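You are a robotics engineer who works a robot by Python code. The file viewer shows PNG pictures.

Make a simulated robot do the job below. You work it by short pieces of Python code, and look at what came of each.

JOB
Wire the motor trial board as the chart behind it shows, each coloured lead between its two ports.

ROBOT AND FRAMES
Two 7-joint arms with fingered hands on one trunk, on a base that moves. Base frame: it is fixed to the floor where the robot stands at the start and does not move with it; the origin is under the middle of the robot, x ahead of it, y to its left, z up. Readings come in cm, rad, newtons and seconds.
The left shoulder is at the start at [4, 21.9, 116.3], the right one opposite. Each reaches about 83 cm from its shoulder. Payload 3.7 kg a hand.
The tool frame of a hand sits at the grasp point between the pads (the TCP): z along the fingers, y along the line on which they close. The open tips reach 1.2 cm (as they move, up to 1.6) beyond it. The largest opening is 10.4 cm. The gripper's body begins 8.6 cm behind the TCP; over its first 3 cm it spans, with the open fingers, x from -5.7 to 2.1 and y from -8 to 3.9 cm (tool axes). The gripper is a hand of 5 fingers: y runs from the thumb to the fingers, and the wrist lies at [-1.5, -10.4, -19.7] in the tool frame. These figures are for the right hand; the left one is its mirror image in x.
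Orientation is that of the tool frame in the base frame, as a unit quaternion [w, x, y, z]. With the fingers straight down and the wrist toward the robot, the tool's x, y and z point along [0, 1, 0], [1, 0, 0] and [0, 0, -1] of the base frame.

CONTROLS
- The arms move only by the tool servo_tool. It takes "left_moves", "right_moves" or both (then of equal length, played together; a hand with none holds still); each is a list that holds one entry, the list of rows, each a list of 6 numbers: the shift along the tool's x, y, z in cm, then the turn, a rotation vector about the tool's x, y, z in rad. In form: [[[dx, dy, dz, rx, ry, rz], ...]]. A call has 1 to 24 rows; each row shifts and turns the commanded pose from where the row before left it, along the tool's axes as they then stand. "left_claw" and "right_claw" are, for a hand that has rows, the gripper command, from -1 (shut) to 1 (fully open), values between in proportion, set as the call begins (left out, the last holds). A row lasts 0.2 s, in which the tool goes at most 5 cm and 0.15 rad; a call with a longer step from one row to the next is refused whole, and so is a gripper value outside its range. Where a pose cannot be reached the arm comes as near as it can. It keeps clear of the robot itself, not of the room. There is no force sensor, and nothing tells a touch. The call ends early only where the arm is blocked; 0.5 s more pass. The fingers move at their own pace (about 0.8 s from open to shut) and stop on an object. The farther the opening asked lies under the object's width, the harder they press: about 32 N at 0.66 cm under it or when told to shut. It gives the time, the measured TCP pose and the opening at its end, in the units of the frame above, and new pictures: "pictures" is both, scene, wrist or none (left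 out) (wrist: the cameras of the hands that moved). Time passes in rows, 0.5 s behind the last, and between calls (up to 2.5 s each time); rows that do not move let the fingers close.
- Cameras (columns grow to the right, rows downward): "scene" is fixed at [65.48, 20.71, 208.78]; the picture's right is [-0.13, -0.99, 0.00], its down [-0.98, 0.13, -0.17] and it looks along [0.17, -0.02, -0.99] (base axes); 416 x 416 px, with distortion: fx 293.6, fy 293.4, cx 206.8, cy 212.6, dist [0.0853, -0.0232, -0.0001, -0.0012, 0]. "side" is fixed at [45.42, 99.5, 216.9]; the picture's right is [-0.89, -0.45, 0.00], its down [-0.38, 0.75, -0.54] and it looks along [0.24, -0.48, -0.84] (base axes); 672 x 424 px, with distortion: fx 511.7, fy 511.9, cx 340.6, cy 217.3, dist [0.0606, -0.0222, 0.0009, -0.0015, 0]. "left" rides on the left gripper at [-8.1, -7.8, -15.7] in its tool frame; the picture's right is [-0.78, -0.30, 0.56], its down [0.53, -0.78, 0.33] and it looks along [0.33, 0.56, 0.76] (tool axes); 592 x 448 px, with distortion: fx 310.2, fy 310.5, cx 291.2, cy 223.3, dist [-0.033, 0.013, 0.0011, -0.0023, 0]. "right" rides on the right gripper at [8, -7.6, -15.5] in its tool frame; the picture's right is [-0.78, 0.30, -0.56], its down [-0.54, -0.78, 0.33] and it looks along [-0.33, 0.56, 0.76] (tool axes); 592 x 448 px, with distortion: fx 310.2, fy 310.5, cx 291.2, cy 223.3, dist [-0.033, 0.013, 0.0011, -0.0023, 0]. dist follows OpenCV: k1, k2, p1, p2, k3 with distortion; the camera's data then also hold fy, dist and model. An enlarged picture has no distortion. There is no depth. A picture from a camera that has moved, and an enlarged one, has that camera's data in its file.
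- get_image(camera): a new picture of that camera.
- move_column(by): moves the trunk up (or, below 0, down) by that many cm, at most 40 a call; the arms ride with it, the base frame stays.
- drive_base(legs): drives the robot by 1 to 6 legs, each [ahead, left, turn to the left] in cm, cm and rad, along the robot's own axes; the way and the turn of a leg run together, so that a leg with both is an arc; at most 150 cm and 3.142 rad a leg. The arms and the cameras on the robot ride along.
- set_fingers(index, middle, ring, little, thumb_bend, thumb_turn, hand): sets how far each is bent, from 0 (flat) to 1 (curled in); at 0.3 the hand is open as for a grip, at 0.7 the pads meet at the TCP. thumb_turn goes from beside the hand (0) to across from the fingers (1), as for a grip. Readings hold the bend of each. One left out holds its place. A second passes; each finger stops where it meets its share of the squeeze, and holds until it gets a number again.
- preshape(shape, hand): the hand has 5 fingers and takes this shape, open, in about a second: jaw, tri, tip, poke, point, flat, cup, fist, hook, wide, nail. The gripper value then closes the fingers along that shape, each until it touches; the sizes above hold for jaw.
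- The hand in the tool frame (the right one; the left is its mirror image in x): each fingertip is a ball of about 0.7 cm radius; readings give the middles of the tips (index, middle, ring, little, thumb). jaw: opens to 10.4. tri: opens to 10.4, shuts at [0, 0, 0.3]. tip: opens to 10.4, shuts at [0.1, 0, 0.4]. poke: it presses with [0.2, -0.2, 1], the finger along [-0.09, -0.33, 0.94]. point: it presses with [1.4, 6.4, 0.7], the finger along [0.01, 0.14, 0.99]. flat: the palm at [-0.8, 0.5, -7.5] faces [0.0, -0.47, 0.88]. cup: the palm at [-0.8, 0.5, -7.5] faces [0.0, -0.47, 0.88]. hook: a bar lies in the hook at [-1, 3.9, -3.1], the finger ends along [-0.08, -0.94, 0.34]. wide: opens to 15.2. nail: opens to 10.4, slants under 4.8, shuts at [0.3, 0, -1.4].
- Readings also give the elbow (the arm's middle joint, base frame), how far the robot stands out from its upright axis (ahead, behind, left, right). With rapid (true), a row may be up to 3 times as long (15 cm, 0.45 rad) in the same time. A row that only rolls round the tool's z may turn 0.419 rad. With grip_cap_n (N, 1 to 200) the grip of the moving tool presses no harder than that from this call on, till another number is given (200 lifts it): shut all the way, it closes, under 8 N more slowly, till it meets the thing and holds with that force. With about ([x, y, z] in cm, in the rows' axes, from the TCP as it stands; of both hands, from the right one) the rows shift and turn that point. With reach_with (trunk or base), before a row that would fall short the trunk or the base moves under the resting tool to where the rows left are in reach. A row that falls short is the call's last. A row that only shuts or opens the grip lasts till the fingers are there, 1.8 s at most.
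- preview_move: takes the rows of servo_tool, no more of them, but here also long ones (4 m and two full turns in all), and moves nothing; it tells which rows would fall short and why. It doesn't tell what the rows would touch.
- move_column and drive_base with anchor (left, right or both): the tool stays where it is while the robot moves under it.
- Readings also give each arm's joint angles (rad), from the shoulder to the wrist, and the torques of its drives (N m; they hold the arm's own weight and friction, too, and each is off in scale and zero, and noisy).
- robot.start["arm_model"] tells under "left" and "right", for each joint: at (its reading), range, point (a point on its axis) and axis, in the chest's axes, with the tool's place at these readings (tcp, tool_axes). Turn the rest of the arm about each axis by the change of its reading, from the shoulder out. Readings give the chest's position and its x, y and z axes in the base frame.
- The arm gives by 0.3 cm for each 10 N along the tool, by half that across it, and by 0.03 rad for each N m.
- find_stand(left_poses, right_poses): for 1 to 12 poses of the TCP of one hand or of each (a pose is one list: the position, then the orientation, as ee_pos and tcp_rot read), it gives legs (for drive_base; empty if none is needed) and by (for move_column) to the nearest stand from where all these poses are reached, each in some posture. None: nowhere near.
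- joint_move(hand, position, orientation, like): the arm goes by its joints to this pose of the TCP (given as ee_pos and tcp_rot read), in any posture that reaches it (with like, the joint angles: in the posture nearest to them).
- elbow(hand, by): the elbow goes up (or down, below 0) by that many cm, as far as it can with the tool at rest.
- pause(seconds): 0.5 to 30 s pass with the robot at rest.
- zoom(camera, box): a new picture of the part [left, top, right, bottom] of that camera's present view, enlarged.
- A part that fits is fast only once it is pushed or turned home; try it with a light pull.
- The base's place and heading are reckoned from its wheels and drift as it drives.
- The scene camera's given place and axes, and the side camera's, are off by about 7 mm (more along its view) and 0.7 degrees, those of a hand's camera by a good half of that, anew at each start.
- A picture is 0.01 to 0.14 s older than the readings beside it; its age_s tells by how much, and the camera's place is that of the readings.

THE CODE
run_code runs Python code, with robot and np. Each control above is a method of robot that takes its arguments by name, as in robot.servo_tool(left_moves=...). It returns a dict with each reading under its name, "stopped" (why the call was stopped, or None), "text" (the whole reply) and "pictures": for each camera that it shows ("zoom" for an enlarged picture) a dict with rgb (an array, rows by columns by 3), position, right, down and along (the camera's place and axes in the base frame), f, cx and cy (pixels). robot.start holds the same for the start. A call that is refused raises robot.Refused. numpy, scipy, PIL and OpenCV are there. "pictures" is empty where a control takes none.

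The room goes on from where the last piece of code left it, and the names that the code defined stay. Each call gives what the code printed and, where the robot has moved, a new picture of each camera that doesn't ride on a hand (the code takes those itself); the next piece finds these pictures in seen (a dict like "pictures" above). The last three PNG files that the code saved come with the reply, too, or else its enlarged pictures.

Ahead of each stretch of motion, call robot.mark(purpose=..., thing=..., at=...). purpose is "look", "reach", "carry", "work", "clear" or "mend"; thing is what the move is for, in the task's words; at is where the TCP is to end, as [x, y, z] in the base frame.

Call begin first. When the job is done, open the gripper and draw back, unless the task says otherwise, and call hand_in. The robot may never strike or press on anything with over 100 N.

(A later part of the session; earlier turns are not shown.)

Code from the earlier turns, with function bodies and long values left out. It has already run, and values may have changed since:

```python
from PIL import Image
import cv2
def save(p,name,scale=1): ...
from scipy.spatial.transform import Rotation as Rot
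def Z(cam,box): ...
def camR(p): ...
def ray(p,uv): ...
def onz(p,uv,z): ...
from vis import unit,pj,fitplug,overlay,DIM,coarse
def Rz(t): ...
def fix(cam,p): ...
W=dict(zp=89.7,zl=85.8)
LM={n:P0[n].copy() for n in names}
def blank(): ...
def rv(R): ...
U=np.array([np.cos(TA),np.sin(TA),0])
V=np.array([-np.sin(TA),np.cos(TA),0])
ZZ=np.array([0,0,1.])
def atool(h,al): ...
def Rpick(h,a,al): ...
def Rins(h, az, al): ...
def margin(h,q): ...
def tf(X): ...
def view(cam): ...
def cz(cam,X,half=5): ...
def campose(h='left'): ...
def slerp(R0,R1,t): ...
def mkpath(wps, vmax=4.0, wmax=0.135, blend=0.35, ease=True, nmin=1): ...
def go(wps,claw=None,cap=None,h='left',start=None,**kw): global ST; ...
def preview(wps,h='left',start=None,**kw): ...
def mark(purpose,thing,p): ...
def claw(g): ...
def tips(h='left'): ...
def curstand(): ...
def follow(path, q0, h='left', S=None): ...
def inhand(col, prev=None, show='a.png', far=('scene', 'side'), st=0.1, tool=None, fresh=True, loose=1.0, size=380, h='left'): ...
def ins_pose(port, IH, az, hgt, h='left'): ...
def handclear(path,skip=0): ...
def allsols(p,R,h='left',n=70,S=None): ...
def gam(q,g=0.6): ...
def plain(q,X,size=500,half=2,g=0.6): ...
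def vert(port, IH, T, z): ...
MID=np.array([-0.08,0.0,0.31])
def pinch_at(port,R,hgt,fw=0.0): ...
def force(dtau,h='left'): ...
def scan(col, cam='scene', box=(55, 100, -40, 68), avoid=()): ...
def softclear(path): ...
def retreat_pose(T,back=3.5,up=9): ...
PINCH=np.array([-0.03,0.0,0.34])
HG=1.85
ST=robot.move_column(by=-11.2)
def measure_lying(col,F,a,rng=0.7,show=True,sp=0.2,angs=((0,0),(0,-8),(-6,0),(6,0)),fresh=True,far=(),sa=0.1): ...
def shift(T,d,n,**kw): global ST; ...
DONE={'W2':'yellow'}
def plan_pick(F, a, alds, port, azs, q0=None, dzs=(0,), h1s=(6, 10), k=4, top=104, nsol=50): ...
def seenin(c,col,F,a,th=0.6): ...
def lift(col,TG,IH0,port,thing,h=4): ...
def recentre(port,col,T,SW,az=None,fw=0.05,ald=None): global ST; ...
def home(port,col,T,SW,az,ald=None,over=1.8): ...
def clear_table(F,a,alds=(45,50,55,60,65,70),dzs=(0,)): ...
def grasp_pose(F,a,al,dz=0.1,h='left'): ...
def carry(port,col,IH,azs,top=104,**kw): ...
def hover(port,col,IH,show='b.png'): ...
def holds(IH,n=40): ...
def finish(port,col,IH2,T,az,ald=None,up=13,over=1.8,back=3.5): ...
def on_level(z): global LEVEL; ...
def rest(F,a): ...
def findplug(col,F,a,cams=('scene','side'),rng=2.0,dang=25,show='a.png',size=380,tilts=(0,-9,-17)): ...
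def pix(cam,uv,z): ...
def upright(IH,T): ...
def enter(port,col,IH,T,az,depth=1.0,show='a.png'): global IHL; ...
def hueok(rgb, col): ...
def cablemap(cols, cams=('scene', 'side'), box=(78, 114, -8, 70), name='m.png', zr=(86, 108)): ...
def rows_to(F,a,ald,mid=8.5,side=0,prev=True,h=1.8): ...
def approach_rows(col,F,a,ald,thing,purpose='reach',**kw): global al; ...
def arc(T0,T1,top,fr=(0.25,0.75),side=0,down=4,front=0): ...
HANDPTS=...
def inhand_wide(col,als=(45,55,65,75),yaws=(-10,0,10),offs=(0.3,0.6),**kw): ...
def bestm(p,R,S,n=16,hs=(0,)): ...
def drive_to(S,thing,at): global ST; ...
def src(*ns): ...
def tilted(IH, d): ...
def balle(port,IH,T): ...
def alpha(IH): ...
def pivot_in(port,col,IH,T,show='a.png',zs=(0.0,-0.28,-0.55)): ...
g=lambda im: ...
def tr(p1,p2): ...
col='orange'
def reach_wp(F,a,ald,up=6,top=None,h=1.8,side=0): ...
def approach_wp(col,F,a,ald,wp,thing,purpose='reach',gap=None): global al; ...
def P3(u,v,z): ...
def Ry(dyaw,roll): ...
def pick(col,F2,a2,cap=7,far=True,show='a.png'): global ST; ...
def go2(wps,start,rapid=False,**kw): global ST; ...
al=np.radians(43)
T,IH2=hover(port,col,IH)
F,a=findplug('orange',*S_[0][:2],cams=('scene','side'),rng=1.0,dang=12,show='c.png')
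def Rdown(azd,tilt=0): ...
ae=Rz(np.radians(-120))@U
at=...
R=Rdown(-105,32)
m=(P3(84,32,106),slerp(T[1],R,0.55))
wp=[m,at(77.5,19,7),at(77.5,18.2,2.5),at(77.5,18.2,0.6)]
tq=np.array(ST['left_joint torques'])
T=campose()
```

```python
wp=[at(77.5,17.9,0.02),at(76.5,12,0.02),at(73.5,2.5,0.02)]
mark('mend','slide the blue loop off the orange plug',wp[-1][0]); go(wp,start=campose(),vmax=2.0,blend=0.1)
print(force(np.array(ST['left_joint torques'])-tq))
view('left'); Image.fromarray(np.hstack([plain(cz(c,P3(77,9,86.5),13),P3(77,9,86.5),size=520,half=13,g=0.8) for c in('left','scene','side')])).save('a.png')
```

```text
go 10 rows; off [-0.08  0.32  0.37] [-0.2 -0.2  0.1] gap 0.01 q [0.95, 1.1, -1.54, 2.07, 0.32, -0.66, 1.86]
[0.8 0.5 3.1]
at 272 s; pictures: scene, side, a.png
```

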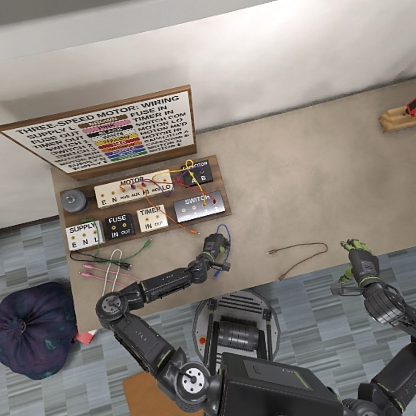

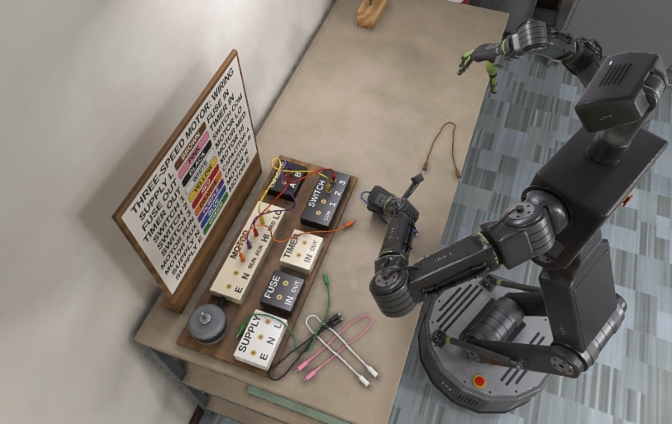

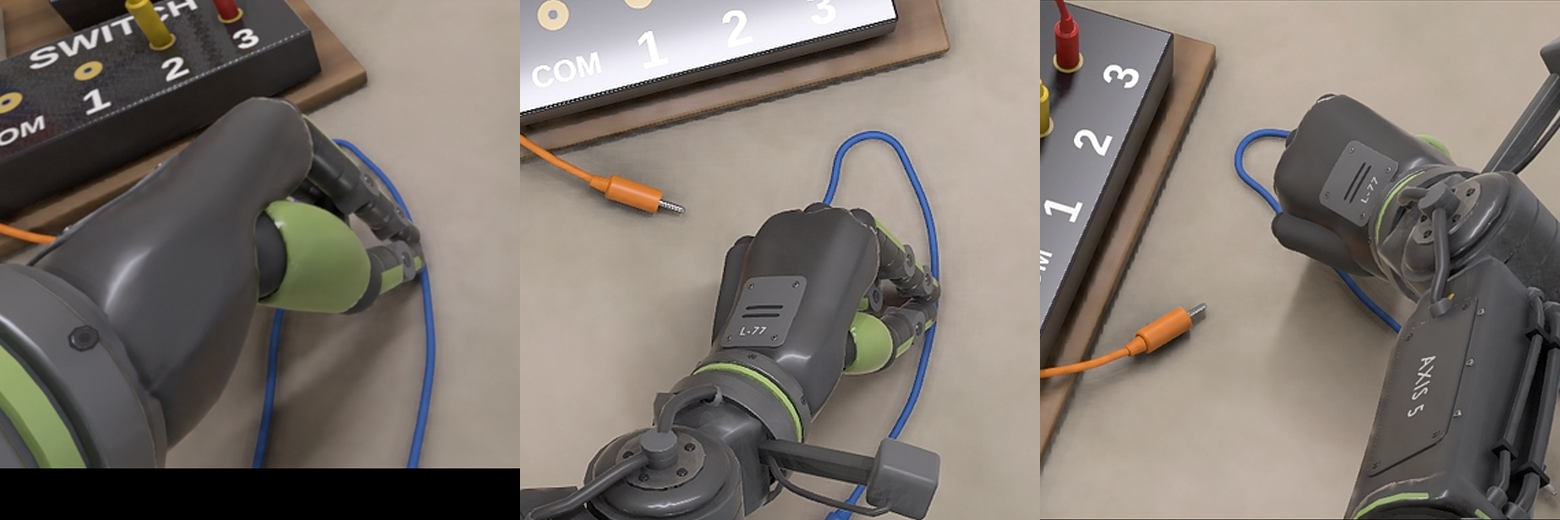

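```python
S_=scan('orange','scene',box=(72,86,8,22))
F,a=findplug('orange',*S_[0][:2],cams=('scene','side'),rng=1.0,dang=12,show='a.png')
zz=fix('scene',Z('scene',[110,150,250,290]))
for nm,pts,zt in (('SWITCH',[(408,340),(717,264),(751,398),(443,473)],90.3),('TIMER',[(171,394),(338,355),(374,487),(205,528)],90.3),('CAP',[(459,103),(640,62),(671,192),(494,229)],90.3),('MOTOR',[(379,125),(411,255)],90.3),('board',[(685,30),(792,420)],87.3)):
    print(nm,[tf(onz(zz,np.array(p)/2.2,zt)).round(1).tolist() for p in pts])
save(Z('scene',[110,150,250,290]),'b.png',2.2)
```

```text
scan orange 0.81 [81.4 14. ] 240.0
scan orange 0.53 [86.4 20. ] 40.0
scan orange 0.46 [82.4 15.9] 230.0
plug orange u,v [81.3 14.2] rest -0.01 az -122 tilt -6.1 [0.92, 0.86] [75, 96] [0.01, 0.01]
SWITCH [[95.6, 20.4], [95.5, 0.5], [86.7, 0.6], [86.9, 20.2]]
TIMER [[95.9, 35.4], [95.7, 24.8], [87.1, 24.5], [87.2, 35.2]]
CAP [[109.8, 13.7], [109.5, 1.8], [100.7, 2.1], [101.2, 13.5]]
MOTOR [[109.6, 18.9], [100.8, 18.9]]
board [[112.0, -1.9], [85.1, -1.8]]
at 276 s; pictures: a.png, b.png
```

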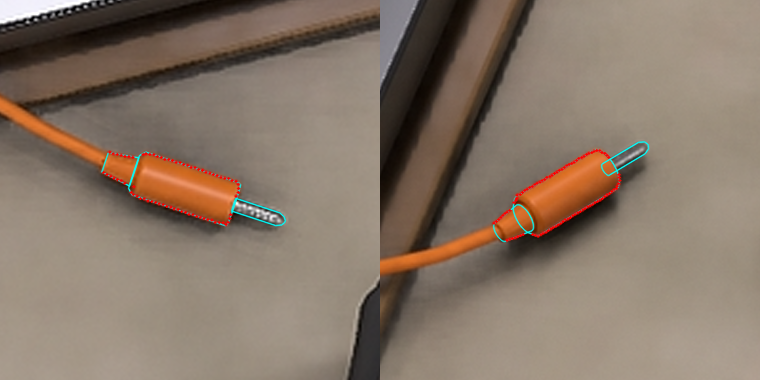

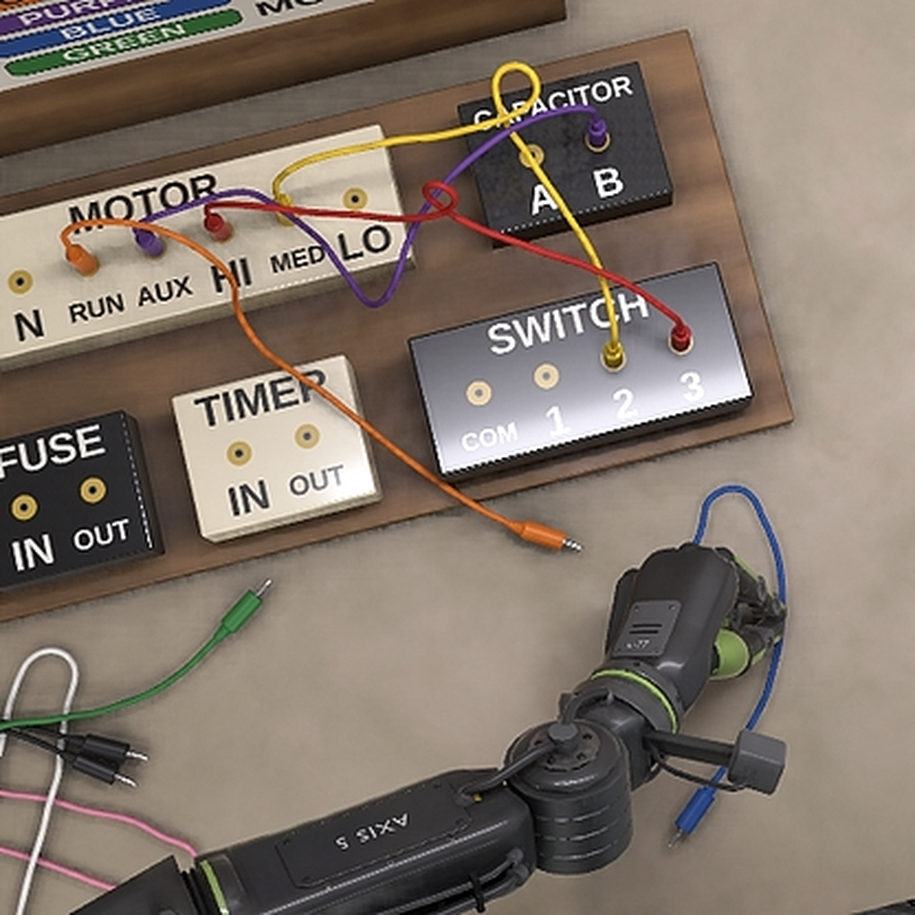

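```python
BOX=[(86.8,95.8,0.5,20.3,90.4),(87.0,95.9,24.6,35.4,90.4),(87.0,95.9,38.2,49.0,90.4),(87.0,95.9,50.4,64.2,90.4),(100.8,109.8,1.9,13.7,90.4),(100.8,109.8,18.9,50.5,90.4),(85.1,112,-1.9,66,87.35),(55,130,-90,68,85.9),(101,110.5,54,63.2,94),(105,106.6,57.7,59.3,96.6),(112.5,125,3,68,135)]
def boxclear(path,skip=1,which=False):
    B=np.array(BOX); out=[]; wh=[]
    for p,R in path:
        X=p+HANDPTS[skip:,:3]@R.T; uv=np.c_[X@U,X@V,X[:,2]]
        d=np.stack([np.maximum(np.maximum(B[:,0]-uv[:,:1],uv[:,:1]-B[:,1]),0),np.maximum(np.maximum(B[:,2]-uv[:,1:2],uv[:,1:2]-B[:,3]),0),np.maximum(uv[:,2:]-B[:,4],0)],-1)
        d=np.linalg.norm(d,axis=-1)-HANDPTS[skip:,3:]
        Pp=np.array([LM[k] for k in DONE]); dz=np.maximum(X[:,None,2]-(W['zp']+3.6),0); dp=np.sqrt(((X[:,None,:2]-Pp[None,:,:2])**2).sum(-1)+dz**2)-0.6-HANDPTS[skip:,3:]
        d=np.hstack([d,dp]); i,j=np.unravel_index(d.argmin(),d.shape); out.append(d.min()); wh.append((int(i+skip),int(j)))
    out=np.array(out); k=int(out.argmin())
    return (round(float(out[k]),2),k,wh[k]) if which else out
T=campose(); R0=T[1]; R=Rdown(-50,28); Rp=R
w0=(T[0]+1.0*V+[0,0,3],R0); wp=[w0,at(80,10,6),at(83.2,13.9,2.5),at(83.2,13.9,0.1),at(78,16.4,0.1)]; wp[1]=(wp[1][0],slerp(R0,R,0.7))
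Fe=P3(76.8,17,86.5); ae=unit(Rz(np.radians(-145))@U+[0,0,-0.1]); pg,Rg=grasp_pose(Fe,ae,np.radians(-54),dz=0)
wp+=[(wp[-1][0]+0.8*U+[0,0,2.5],R),(pg+[0,0,7]+2*U-2*V,slerp(R,Rg,0.6))]
path=mkpath([T]+wp,vmax=2.5,blend=0.15); print(len(path),boxclear(path,1,True),softclear(path),boxclear([(pg,Rg)],1,True),preview(wp+[(pg,Rg)],start=T)['text'].split('\n')[0][:200])
```

```text
22 (0.93, 10, (10, 6)) 3.683663820022836 (-0.36, 0, (2, 6)) every row is in reach
at 278 s; pictures: scene, side
```

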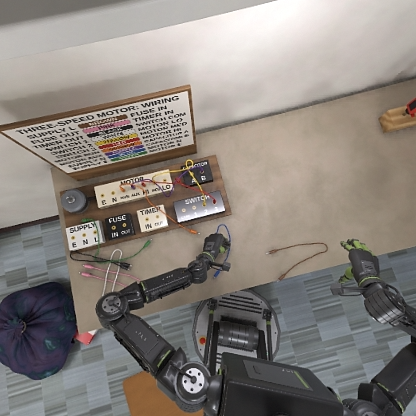

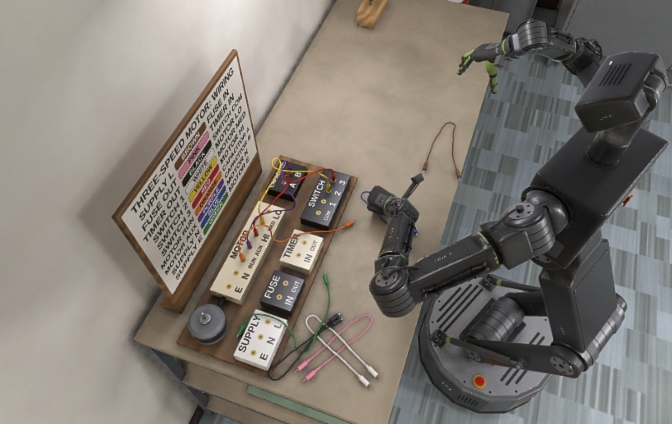

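```python
wp=wp[:4]+[at(76.6,15.7,0.1)]
wp+=[(wp[-1][0]+0.8*U+[0,0,2.5],R)]
mark('mend','draw the orange plug away from the SWITCH block',wp[-2][0]); go(wp,start=T,vmax=2.4,blend=0.12)
view('left'); Image.fromarray(np.hstack([plain(cz(c,P3(78,16,86.5),9),P3(78,16,86.5),size=480,half=9,g=0.8) for c in('left','scene','side')])).save('a.png')
```

```text
go 15 rows; off [-0.05  0.08 -0.08] [0.2 0.2 0.1] gap 0.01 q [0.91, 1.15, -1.47, 2.26, 0.26, -1.52, 2.55]
at 283 s; pictures: scene, side, a.png
```

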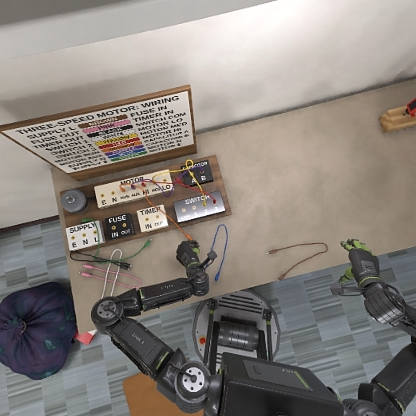

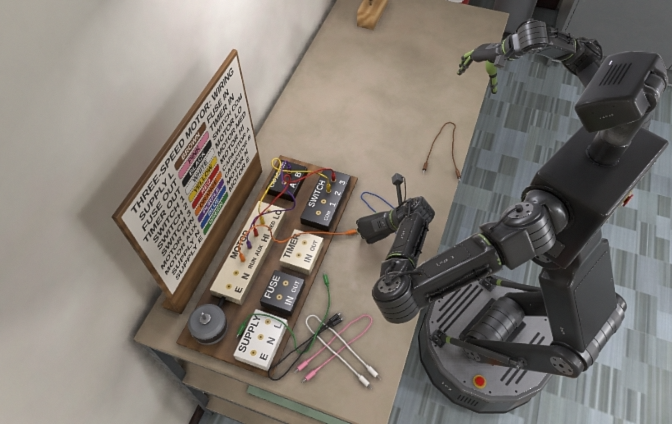

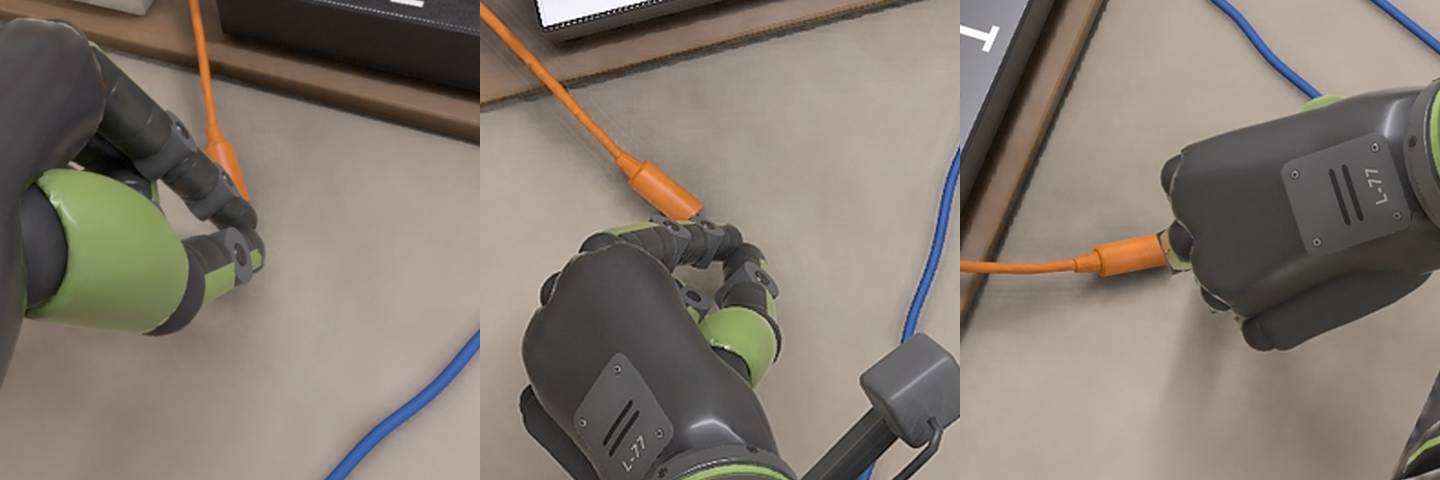

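```python
S_=scan('orange','scene',box=(72,84,8,22))
F,a=findplug('orange',*S_[0][:2],cams=('scene','side'),rng=1.0,dang=12,show='a.png')
def gpose(F,a,ald,roll=0,yaw=0,hg=None):
    b=Rz(np.radians(yaw))@a; R=Rot.from_rotvec(np.radians(roll)*b).as_matrix()@Rpick('left',b,np.radians(ald)); return F-(hg or HG)*a-R@PINCH+[0,0,0.05],R
S0=curstand()
for ald in (-50,-55,-60,-65,45,52,60):
    for roll in (0,-12,12):
        P=gpose(F,a,ald,roll); print(ald,roll,boxclear([P],1,True), round(max([margin('left',q_) for q_ in allsols(*P,n=20)]+[-1]),2) if roll==0 else '')
```

```text
scan orange 0.77 [79.  17.1] 210.0
plug orange u,v [79.1 16.8] rest -0.00 az -143 tilt -7.3 [0.91, 0.84] [73, 95] [0.01, 0.012]
-50 0 (-1.0, 0, (2, 0)) 0.79
-50 -12 (-1.0, 0, (2, 0)) 
-50 12 (-1.0, 0, (2, 0)) 
-55 0 (-1.0, 0, (2, 0)) 0.83
-55 -12 (-1.0, 0, (2, 0)) 
-55 12 (-0.98, 0, (2, 0)) 
-60 0 (-1.0, 0, (2, 0)) 0.87
-60 -12 (-1.0, 0, (2, 0)) 
-60 12 (-0.8, 0, (2, 0)) 
-65 0 (-0.87, 0, (2, 0)) 0.89
-65 -12 (-1.0, 0, (2, 0)) 
-65 12 (-0.59, 0, (2, 0)) 
45 0 (-1.64, 0, (6, 0)) -1
45 -12 (-1.8, 0, (6, 0)) 
45 12 (-0.86, 0, (6, 0)) 
52 0 (-1.03, 0, (6, 0)) -1
52 -12 (-1.8, 0, (6, 0)) 
52 12 (-0.14, 0, (6, 0)) 
60 0 (-0.29, 0, (6, 0)) 0.21
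60 -12 (-1.35, 0, (6, 0)) 
60 12 (0.67, 0, (6, 0))
at 283 s; pictures: a.png
```

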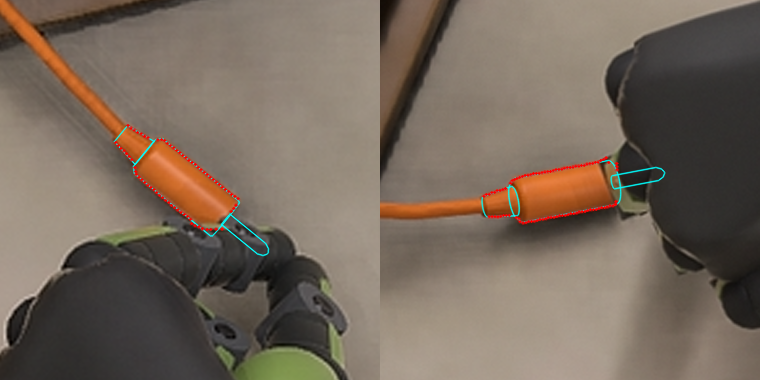

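```python
for yaw in (12,18,24,30):
    print(yaw,[(ald,roll,hg,boxclear([gpose(F,a,ald,roll,yaw,hg)],1,True)[::2]) for ald in (-52,-57) for roll,hg in ((0,1.8),(10,1.5))])
save(Z('scene',[165,225,205,265]),'a.png',2)
```

```text
12 [(-52, 0, 1.8, (-0.62, (2, 6))), (-52, 10, 1.5, (-0.25, (2, 0))), (-57, 0, 1.8, (-0.42, (2, 0))), (-57, 10, 1.5, (-0.13, (2, 0)))]
18 [(-52, 0, 1.8, (-0.62, (2, 6))), (-52, 10, 1.5, (-0.42, (3, 1))), (-57, 0, 1.8, (-0.09, (2, 6))), (-57, 10, 1.5, (0.29, (3, 1)))]
24 [(-52, 0, 1.8, (-0.86, (3, 1))), (-52, 10, 1.5, (-0.23, (2, 6))), (-57, 0, 1.8, (-0.2, (3, 1))), (-57, 10, 1.5, (0.29, (2, 6)))]
30 [(-52, 0, 1.8, (-0.62, (2, 6))), (-52, 10, 1.5, (-0.21, (2, 6))), (-57, 0, 1.8, (-0.09, (2, 6))), (-57, 10, 1.5, (0.33, (2, 6)))]
at 283 s; pictures: a.png
```

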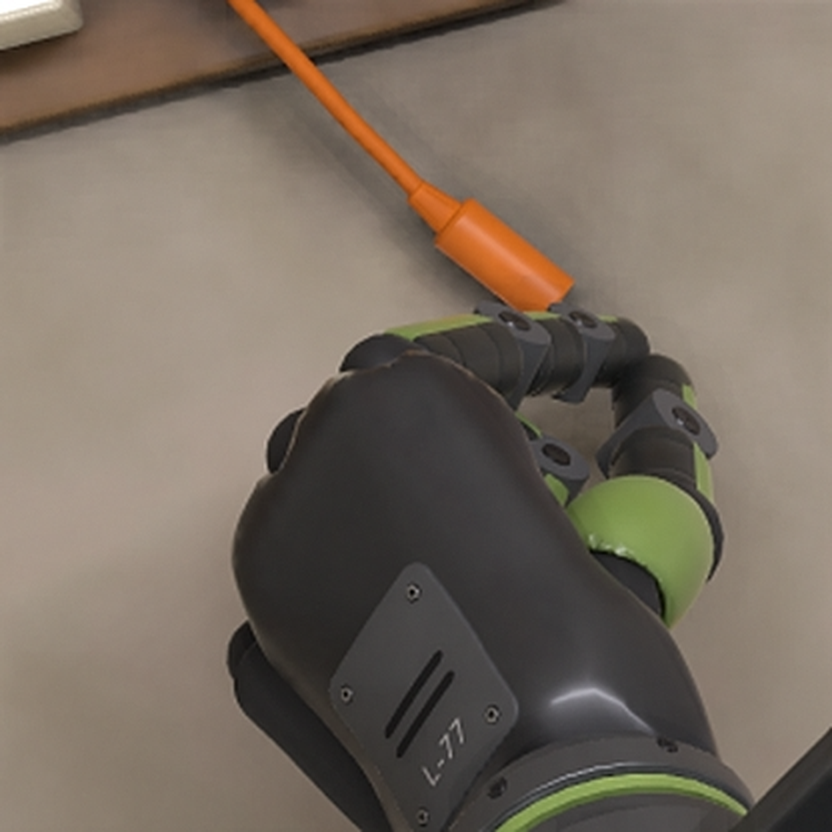

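```python
P=gpose(F,a,-52,0,18,1.8); X=P[0]+HANDPTS[:,:3]@P[1].T
print(F,a,P[1].round(2)); print(np.c_[X@U,X@V,X[:,2],HANDPTS[:,3]].round(1)); print(ST['left_fingertips'])
q_=cz('side',T[0],9); T=campose()
ims=[]
for c in ('side','scene'):
    q_=cz(c,T[0]+[0,0,5],10); im=gam(q_,0.6)['rgb'].copy(); im=cv2.resize(im,None,fx=1.5,fy=1.5,interpolation=cv2.INTER_CUBIC)
    for k,hp in enumerate(HANDPTS):
        if k in(1,7): continue
        Y=T[0]+T[1]@hp[:3]; c_=pj(q_,Y)[0]*1.5; rr=hp[3]*1.5*q_['f']/((Y-q_['position'])@camR(q_)[:,2]); cv2.circle(im,(int(c_[0]),int(c_[1])),int(rr),(255,0,255) if k in(2,3,14) else (0,255,255),1)
    ims.append(im[:620])
Image.fromarray(np.hstack(ims)).save('a.png')
```

```text
[76.468 26.254 86.475] [-0.718 -0.684 -0.128] [[ 0.37  0.88 -0.29]
 [ 0.69 -0.47 -0.54]
 [-0.62  0.   -0.79]]
[[ 80.5  17.8  86.7   0.7]
 [ 75.9  25.9 105.7   2. ]
 [ 86.1  21.4  87.7   1. ]
 [ 87.2  23.8  90.5   1.3]
 [ 83.7  29.3  93.7   1.6]
 [ 85.3  18.9  93.3   1.3]
 [ 79.1  22.7  92.3   1.8]
 [ 79.9  34.9 101.6   6. ]
 [ 84.6  17.7  90.    0.9]
 [ 84.   18.5  88.4   1.1]
 [ 83.2  17.1  88.1   0.8]
 [ 79.   20.5  88.5   1. ]
 [ 85.1  18.4  91.5   1. ]
 [ 83.4  21.9  94.7   1.5]
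 [ 85.1  19.9  88.    1. ]]
[[-0.2, 0.39, 0.39], [0.94, -0.24, -5.79], [2.5, -0.41, -6.36], [3.62, -0.61, -6.94], [0.04, -0.7, 0.3]]
at 283 s; pictures: a.png
```

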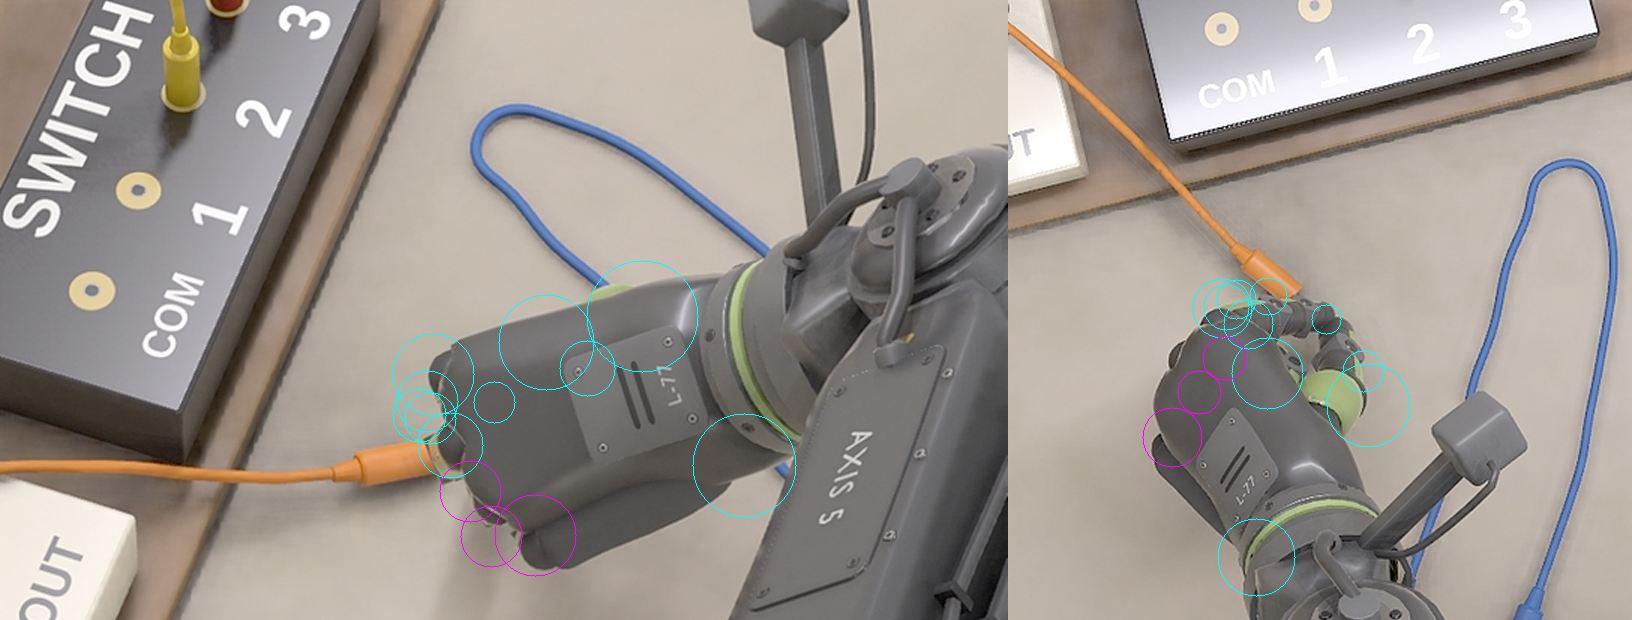

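```python
for yaw in (8,14,20):
    print(yaw,[(ald,roll,hg,boxclear([gpose(F,a,ald,roll,yaw,hg)],1,True)[::2]) for ald in (-60,-64) for roll,hg in ((0,1.7),(8,1.6))])
ins_pose_old=ins_pose
def ins_pose(port,IH,az,hgt,h='left'):
    a_=unit(IH[1]); R=Rins(h,np.radians(az),np.arctan2(a_[0],a_[2])); b=R@a_; w=np.cross(b,-ZZ)
    R=Rot.from_rotvec(w/max(np.linalg.norm(w),1e-9)*np.arccos(np.clip(-b[2],-1,1))).as_matrix()@R
    X=LM[port] if isinstance(port,str) else port
    return X+[0,0,hgt]-R@(IH[0]+DIM['Lp']*a_),R
I=(IH2[0],IH2[1]); print([np.abs(x-y).max().round(4) for x,y in zip(ins_pose('CA',I,10,1),ins_pose_old('CA',I,10,1))])
ar=unit([-0.8,0.05,0.6]); I=(MID+1.7*ar,ar)
for azz in (-40,-20,0,20,40):
    P=[ins_pose('CA',I,azz,hh) for hh in (1,-1.6)]; print(azz,boxclear(P,1,True),round(max([margin('left',q_) for q_ in allsols(*P[1],n=20)]+[-1]),2),'cam',tf(P[1][0]+P[1][1]@HANDPTS[1,:3]).round(1),'wrist',tf(P[1][0]+P[1][1]@HANDPTS[7,:3]).round(1))
Tt=ins_pose('CA',I,0,1); Tt=(Tt[0],Rot.from_rotvec([0.05,0.03,0]).as_matrix()@Tt[1]); Ru=upright(I,Tt); print((Ru@ar).round(3),np.degrees(np.linalg.norm(rv(Ru.T@Tt[1]))))
pv,Rv=vert('CA',I,Tt,0.5); print((pv+Rv@(I[0]+1.42*ar)-LM['CA']).round(2),(Rv@ar).round(3))
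pv,Rv=pinch_at('CA',Tt[1],2,0.1); print((pv+Rv@MID-LM['CA']).round(2))
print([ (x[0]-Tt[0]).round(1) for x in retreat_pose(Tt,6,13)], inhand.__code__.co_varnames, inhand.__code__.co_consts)
blank()
```

```text
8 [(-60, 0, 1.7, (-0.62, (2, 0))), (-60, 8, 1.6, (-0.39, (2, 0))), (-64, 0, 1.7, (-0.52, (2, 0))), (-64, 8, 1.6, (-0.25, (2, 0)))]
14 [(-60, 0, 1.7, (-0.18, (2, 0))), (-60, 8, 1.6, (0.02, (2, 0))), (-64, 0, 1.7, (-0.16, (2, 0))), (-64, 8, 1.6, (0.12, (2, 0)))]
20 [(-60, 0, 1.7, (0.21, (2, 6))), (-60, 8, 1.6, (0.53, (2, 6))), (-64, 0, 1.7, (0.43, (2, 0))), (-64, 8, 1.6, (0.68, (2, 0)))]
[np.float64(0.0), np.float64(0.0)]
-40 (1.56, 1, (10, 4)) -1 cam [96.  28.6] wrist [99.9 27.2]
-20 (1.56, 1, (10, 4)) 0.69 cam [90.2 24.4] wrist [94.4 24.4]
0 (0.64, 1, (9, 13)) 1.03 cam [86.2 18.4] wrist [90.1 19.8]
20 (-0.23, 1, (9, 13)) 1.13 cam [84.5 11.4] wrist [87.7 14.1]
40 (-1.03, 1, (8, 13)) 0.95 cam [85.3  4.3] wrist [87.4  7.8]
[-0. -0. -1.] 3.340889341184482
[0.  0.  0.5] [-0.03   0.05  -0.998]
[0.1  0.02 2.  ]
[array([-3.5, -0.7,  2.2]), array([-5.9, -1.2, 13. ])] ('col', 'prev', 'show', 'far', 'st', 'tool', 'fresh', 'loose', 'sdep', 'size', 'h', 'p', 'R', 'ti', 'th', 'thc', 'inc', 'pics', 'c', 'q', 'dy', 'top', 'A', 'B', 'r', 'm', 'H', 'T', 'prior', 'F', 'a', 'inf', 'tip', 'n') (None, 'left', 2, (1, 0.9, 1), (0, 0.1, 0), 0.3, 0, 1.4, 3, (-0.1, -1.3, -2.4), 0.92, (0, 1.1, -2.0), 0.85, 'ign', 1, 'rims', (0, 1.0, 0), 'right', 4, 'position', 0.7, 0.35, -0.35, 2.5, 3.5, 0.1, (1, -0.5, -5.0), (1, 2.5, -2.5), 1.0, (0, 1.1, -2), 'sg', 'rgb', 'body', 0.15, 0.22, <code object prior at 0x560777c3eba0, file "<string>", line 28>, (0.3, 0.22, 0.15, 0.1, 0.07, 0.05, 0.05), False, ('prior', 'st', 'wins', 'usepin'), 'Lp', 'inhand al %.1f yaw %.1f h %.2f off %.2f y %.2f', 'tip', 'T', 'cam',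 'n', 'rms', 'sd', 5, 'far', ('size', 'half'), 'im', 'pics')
at 283 s; pictures: z.png
```

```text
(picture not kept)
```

```python
C=P3(101,19,96)
qs_=[cz('scene',C,19),cz('side',C,19)]
ims=[cv2.resize(x['rgb'],None,fx=2,fy=2,interpolation=cv2.INTER_CUBIC) for x in qs_]
print([x['rgb'].shape for x in qs_])
Image.fromarray(ims[0]).save('a.png'); Image.fromarray(ims[1]).save('b.png')
```

```text
[(416, 416, 3), (422, 672, 3)]
at 283 s; pictures: a.png, b.png
```

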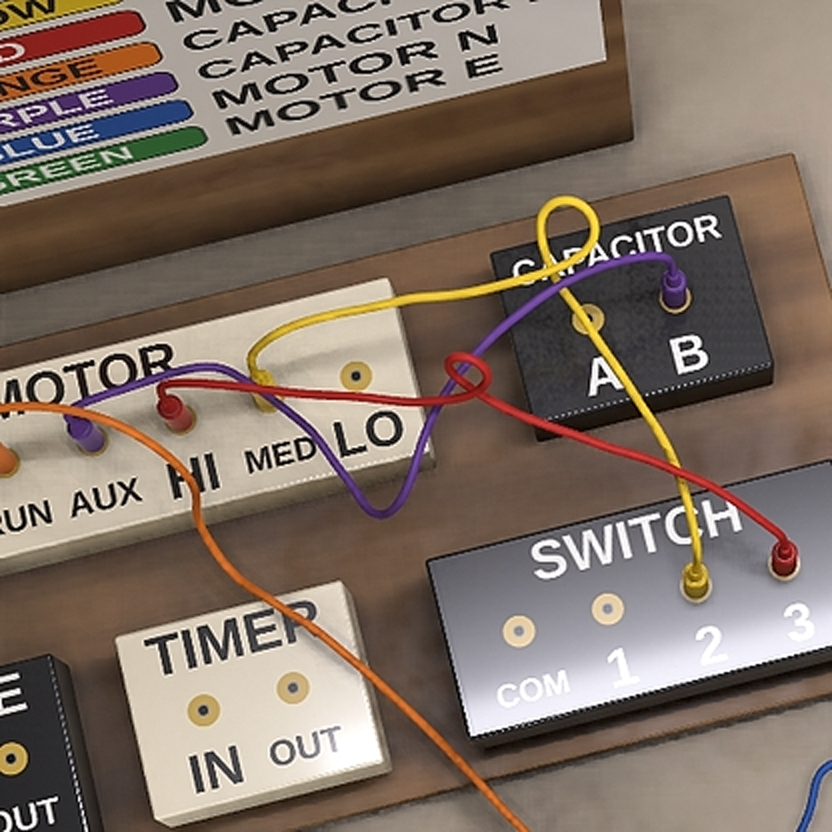

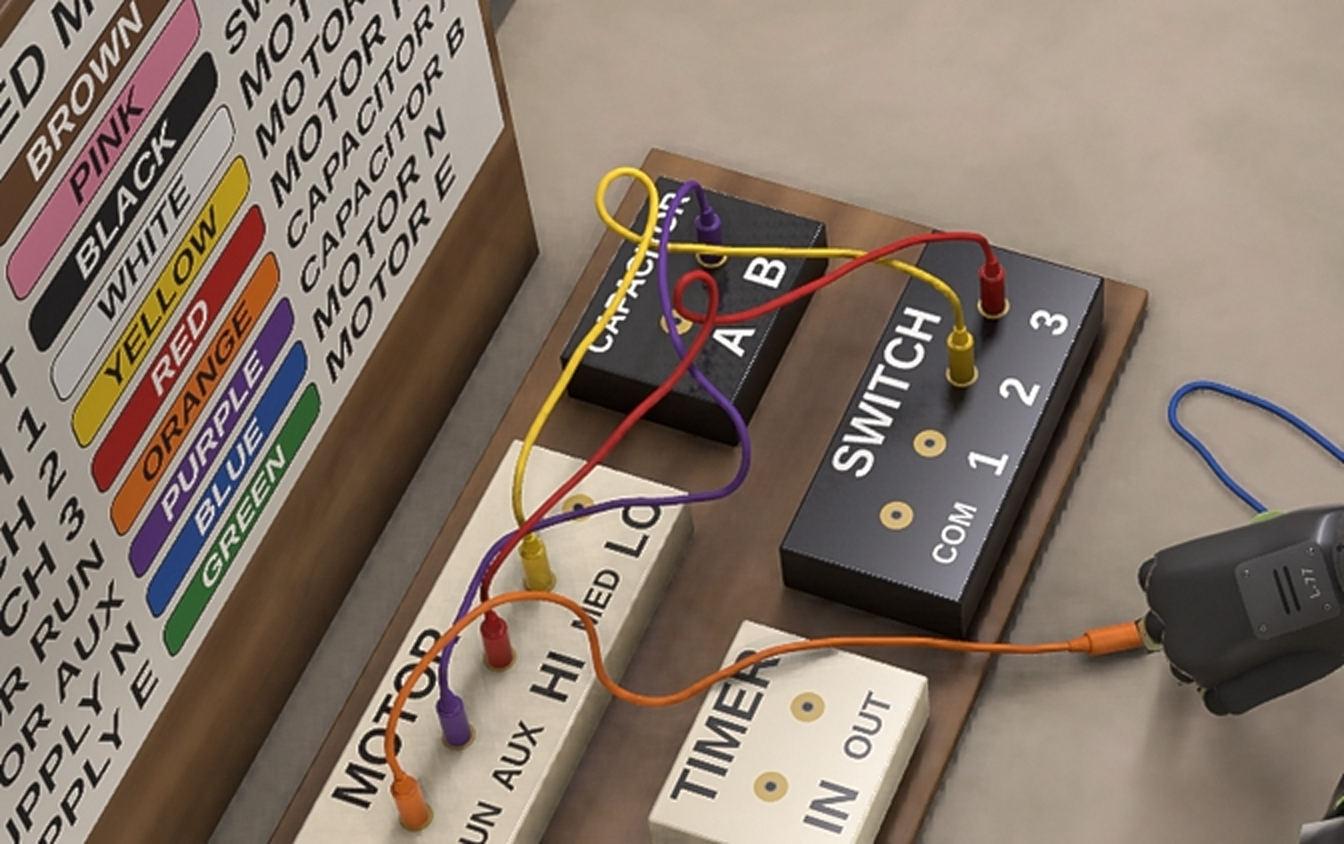

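```python
from scipy.interpolate import splprep,splev
def resamp(P,n):
    tck,u_=splprep(np.array(P,float).T,s=0,k=3); X=np.array(splev(np.linspace(0,1,2000),tck)).T; s=np.r_[0,np.cumsum(np.linalg.norm(np.diff(X,axis=0),axis=1))]
    return np.c_[[np.interp(np.linspace(0,s[-1],n),s,X[:,k]) for k in range(X.shape[1])]].T
def curve3(qa,Pa,qb,Pb,sc=2,n=60):
    A=resamp(Pa,n)/sc; B=resamp(Pb,400)/sc; ra=[ray(qa,p) for p in A]; rb=[ray(qb,p) for p in B]
    oa=ra[0][0]; ob=rb[0][0]; da=np.array([unit(r[1]) for r in ra]); db=np.array([unit(r[1]) for r in rb])
    w=oa-ob; c=da@db.T; d=(da@w)[:,None]; e=(db@w)[None]; t=(c*e-d)/(1-c*c); s=(e-c*d)/(1-c*c)
    XA=oa+t[...,None]*da[:,None]; XB=ob+s[...,None]*db[None]; E=np.linalg.norm(XA-XB,axis=-1); X=(XA+XB)/2
    cost=E[0]**2*30+0.02*np.arange(400)**2; back=[]
    for i in range(1,n):
        D=((X[i][:,None]-X[i-1][None])**2).sum(-1); J=np.arange(400); D=np.where((J[:,None]>=J[None])&(J[:,None]-J[None]<40),D,1e6)+cost[None]
        back.append(D.argmin(1)); cost=D.min(1)+30*E[i]**2
    j=int((cost+0.02*(399-np.arange(400))**2).argmin()); js=[j]
    for bk in back[::-1]: j=bk[j]; js.append(j)
    js=js[::-1]; return X[np.arange(n),js],E[np.arange(n),js]
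TR={'yellow':([(695,570),(692,520),(678,470),(650,420),(610,360),(570,300),(548,262),(541,225),(552,205),(572,201),(592,218),(594,240),(575,262),(530,282),(470,294),(400,302),(330,315),(280,335),(256,355),(257,372)],[(960,330),(952,300),(925,275),(880,260),(800,253),(700,250),(640,240),(607,222),(602,195),(618,174),(640,174),(653,195),(648,240),(625,290),(590,345),(555,400),(528,450),(517,495),(520,520),(528,538)]),
'red':([(785,545),(765,520),(720,490),(660,462),(580,432),(520,412),(475,392),(452,372),(455,356),(475,358),(488,378),(475,396),(430,402),(350,397),(270,388),(200,384),(165,386),(166,397)],[(992,262),(985,241),(950,236),(900,245),(850,268),(790,298),(740,318),(700,318),(679,303),(682,281),(700,273),(715,293),(708,330),(680,372),(620,432),(560,495),(510,545),(488,580),(488,612)]),
'purple':([(674,272),(665,258),(630,260),(580,277),(530,305),(485,345),(450,390),(425,440),(405,490),(392,510),(375,515),(355,495),(325,450),(285,408),(245,378),(205,368),(150,378),(100,395),(78,415)],[(706,205),(695,186),(678,192),(666,225),(663,280),(675,340),(700,378),(732,412),(745,445),(738,480),(715,495),(650,502),(590,511),(540,525),(500,550),(470,595),(450,645),(444,680),(448,697)])}
CORD={}
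for k,(Pa,Pb) in TR.items():
    X,E=curve3(qs_[0],Pa,qs_[1],Pb); CORD[k]=X
    print(k,'len %.1f err %.2f'%(np.linalg.norm(np.diff(X,axis=0),axis=1).sum(),E.mean())); print(np.c_[X@U,X@V,X[:,2]-W['zp']][::4].round(1).tolist())
blank()
```

```text
yellow len 41.6 err 0.03
[[91.1, 8.3, 4.1], [93.3, 7.9, 6.5], [95.9, 8.1, 6.7], [98.5, 8.9, 6.8], [101.0, 9.8, 6.8], [103.6, 10.6, 7.0], [106.0, 11.4, 7.6], [107.8, 10.5, 9.1], [106.3, 9.0, 9.0], [105.4, 11.0, 7.5], [105.1, 13.6, 7.6], [105.6, 16.2, 6.9], [106.4, 18.9, 5.8], [106.6, 21.6, 5.4], [106.2, 24.3, 5.2]]
red len 40.7 err 0.03
[[91.2, 4.0, 4.4], [92.9, 5.3, 6.2], [94.4, 7.1, 7.1], [95.8, 9.0, 7.3], [97.2, 11.0, 7.4], [98.5, 13.0, 7.8], [99.6, 15.0, 8.8], [100.7, 16.6, 10.8], [100.5, 15.2, 12.1], [99.8, 16.6, 10.0], [100.8, 18.9, 8.7], [101.6, 21.2, 8.4], [102.7, 23.5, 7.7], [103.7, 25.9, 7.2], [104.7, 28.3, 6.7]]
purple len 41.5 err 0.03
[[105.0, 5.7, 4.3], [105.0, 7.8, 7.5], [105.0, 10.2, 6.9], [104.0, 12.6, 7.8], [102.9, 14.8, 7.7], [101.3, 16.8, 7.8], [99.3, 18.3, 8.3], [97.2, 19.7, 8.4], [96.7, 21.8, 6.5], [99.4, 22.8, 5.4], [101.7, 23.9, 5.3], [103.9, 25.3, 5.1], [105.6, 27.3, 4.8], [106.0, 29.8, 4.7], [105.8, 32.3, 4.7]]
at 283 s; pictures: z.png
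```

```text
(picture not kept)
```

```python
def gpose(F,a,ald,roll=0,yaw=0,hg=None,dz=0.0):
    b=Rz(np.radians(yaw))@a; R=Rot.from_rotvec(np.radians(roll)*b).as_matrix()@Rpick('left',b,np.radians(ald)); return F-(hg or HG)*a-R@PINCH+[0,0,dz],R
def pick(col,F2,a2,cap=6,far=True,show='a.png',roll=0,yaw=0,hg=None):
    global ST
    hg=hg or HG; pg,R=gpose(F2,a2,np.degrees(al),roll,yaw,hg); G=F2-hg*a2; zt=min(F2[2],F2[2]-2.76*a2[2]); pg[2]+=max(-0.1,zt-0.02+abs(np.radians(roll))*1.5-G[2]); tq=np.array(ST['left_joint torques'])
    T=campose(); go([(pg+[0,0,max(0.9,min(1.2,T[0][2]-pg[2]-0.3))],R),(pg,R)] if np.linalg.norm((pg-T[0])[:2])>0.35 else [(pg,R)],start=T,vmax=0.8,blend=0.2)
    for it in range(2):
        fo=force(np.array(ST['left_joint torques'])-tq)
        F3,a3,inf=measure_lying(col,F2,a2,rng=0.4,show=False,sp=0.12,angs=((0,0),),sa=0.05,far=[c for c in('side','scene') if far and seenin(c,col,F2,a2,0.4)][:1]); T=campose()
        e=T[0]+T[1]@PINCH-(F3-hg*a3); n=unit(ZZ-a3*a3[2]); print('touch',fo,'tips over axis %.2f side %.2f along %.2f'%(e@n,e@T[1][:,1],e@a3),tips())
        if it or e@n<0.12 or fo[2]>3.5 or inf['score']<35: break
        shift(T,[0,0,-min(0.35,e@n)],1)
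    rows=[[0.]*6]
    if fo[2]>6: rows=[[float(x) for x in T[1].T@(ZZ*(fo[2]-4)/35)]+[0.,0.,0.]]+rows
    ST=robot.servo_tool(left_moves=[rows],left_claw=-1,grip_cap_n=cap)
    print('shut',ST['left_finger_gap'],ST['left_bend'],tips(),force(np.array(ST['left_joint torques'])-tq),ST['clock'])
    IH=inhand(col,prev=(T[1].T@(F3-T[0]),T[1].T@a3),loose=4,show=show); return campose(),IH
port='CA'; GP=dict(roll=4,yaw=20,hg=1.65); ald=-63; al=np.radians(ald)
pg,Rg=gpose(F,a,ald,**GP); T=campose()
wp=[((T[0]+pg)/2+[0,0,4.5],slerp(T[1],Rg,0.5)),(pg+[0,0,4.5],slerp(T[1],Rg,0.95)),(pg+[0,0,1.9],Rg)]
path=mkpath([T]+wp+[(pg,Rg)]); r=preview(wp+[(pg,Rg)],start=T)['text'].split('\n')[0]; print(len(path),boxclear(path,1,True),r); assert r.startswith('every')
mark('reach','orange lead, second plug',pg); go(wp,start=T,claw=claw(2.1),cap=6)
F2,a2,inf=measure_lying(col,F,a,far=[c for c in('scene','side') if seenin(c,col,F,a)],sa=0.1)
Image.fromarray(np.hstack([plain(cz(c,P3(82,19,88),9),P3(82,19,88),size=480,half=9,g=0.7) for c in('left','scene','side')])).save('b.png')
```

```text
12 (0.55, 11, (2, 0)) every row is in reach
go 11 rows; off [-0.17  0.36  0.22] [-0.  -0.1 -0. ] gap 2.21 q [1.05, 1.41, -1.55, 1.74, 2.06, -0.35, -0.19]
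lying orange 0.87 moved [0.09 0.   0.08] turn 0.8 tilt -8.0 rest 0.07 score 149 [88, 74] [0.005, 0.01] in tool [1.05 0.25 2.15]
at 286 s; pictures: scene, side, a.png, b.png
```

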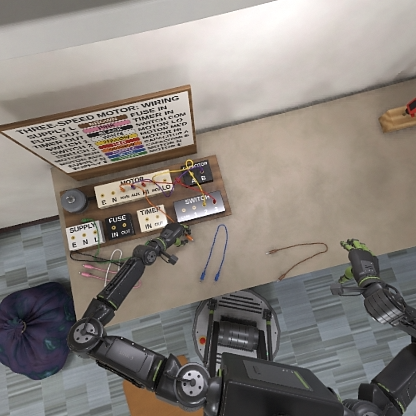

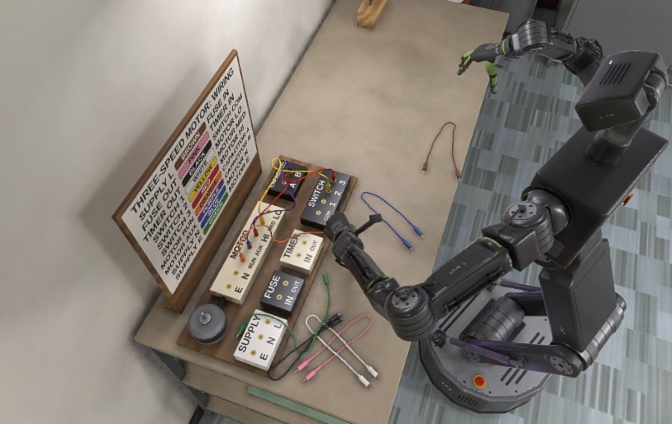

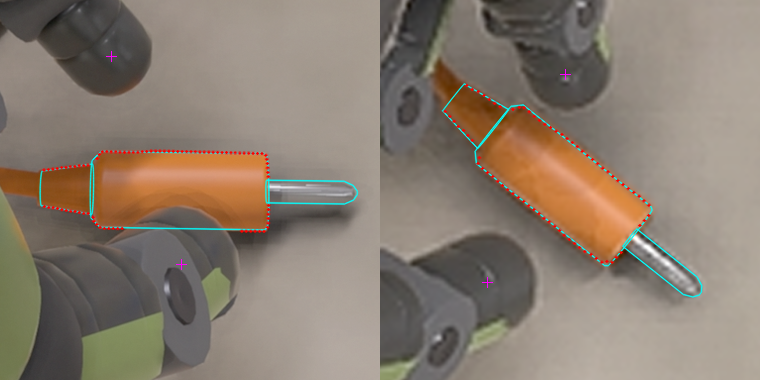

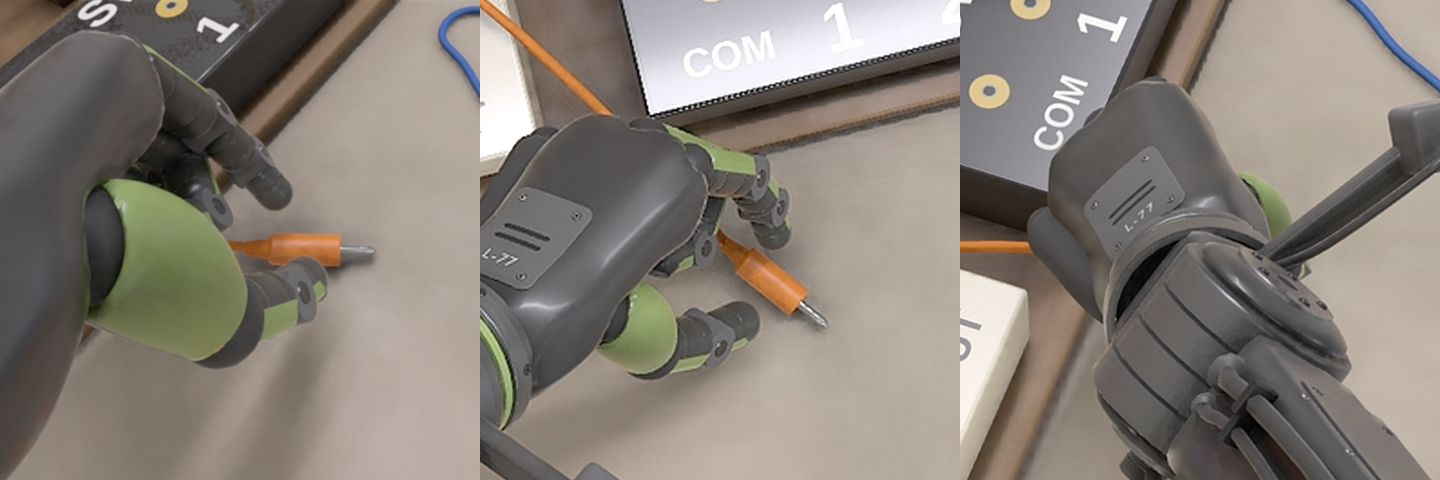

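```python
al=np.radians(-61)
TG,IH=pick(col,F2,a2,cap=6,**GP)
T=TG; print((T[1]@IH[1]).round(2))
def cordclear(path,skip=0):
    out={}
    for k,Cc in CORD.items():
        out[k]=round(float(min((np.linalg.norm((p+HANDPTS[skip:,:3]@R.T)[:,None]-Cc[None],axis=-1)-HANDPTS[skip:,3:]).min() for p,R in path)),1)
    return out
for az in (-15,-5):
    T1=ins_pose(port,IH,az,1.2); w=rv(T[1].T@T1[1]); D=T1[0]-3.5*U+1.6*V
    wp=[(T[0]+[0,0,2.5]-0.3*U,T[1]),(P3(82,17,99),slerp(T[1],T1[1],0.35)),(P3(94,14,105),slerp(T[1],T1[1],0.85)),(D+[0,0,7],T1[1]),(D+[0,0,0.7],T1[1]),T1]
    path=mkpath([T]+wp,vmax=4.5,wmax=0.145); qs,e=follow(path,ST['left_joint angles']); print(az,w.round(2),len(path),qs[-1].round(2),boxclear(path[2:],1,True),cordclear(path[:-9]),preview(wp+[ins_pose(port,IH,az,-2.9)],start=T)['text'].split('\n')[0][:150])
```

```text
go 4 rows; off [0.11 0.21 0.34] [0.1 0.1 0.1] gap 2.27 q [0.97, 1.36, -1.51, 1.67, 2.21, -0.34, -0.33]
lying orange 0.92 moved [-0.09  0.01  0.06] turn -0.1 tilt -9.0 rest 0.10 score 182 [116, 74] [0.015, 0.01] in tool [0.08 0.02 0.48]
touch [0.6 0.4 5.9] tips over axis 0.18 side 0.05 along -0.19 (array([0.  , 1.66, 0.39]), array([-0.2 , -1.92,  0.25]))
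shut 0.82 [0.68, 0.96, 0.98, 0.99, 0.66, 1.0] (array([-0.12,  0.87,  0.43]), array([-0.35, -1.46,  0.36])) [-1.4  1.4  6.2] 288.5
inhand al -54.7 yaw -9.8 h 1.59 off 0.17 y -0.02 tip [-2.55 -0.69  2.25] T [-0.08 -0.08 -0.01] ['left', 'scene'] [82, 45] [0.009, 0.01] [0.07 0.06 0.13 0.01 0.04]
[-0.58 -0.81 -0.12]
-15 [-0.39  1.11  1.27] 16 [ 0.95  0.72 -0.79  0.81  2.14 -0.74 -2.32] (2.28, 13, (10, 13)) {'yellow': 10.0, 'red': 11.3, 'purple': 9.1} every row is in reach
-5 [-0.36  1.18  1.09] 16 [ 0.93  0.81 -0.94  1.02  2.04 -0.43 -2.02] (1.88, 13, (10, 13)) {'yellow': 9.7, 'red': 11.0, 'purple': 9.1} every row is in reach
at 288 s; pictures: scene, side, a.png
```

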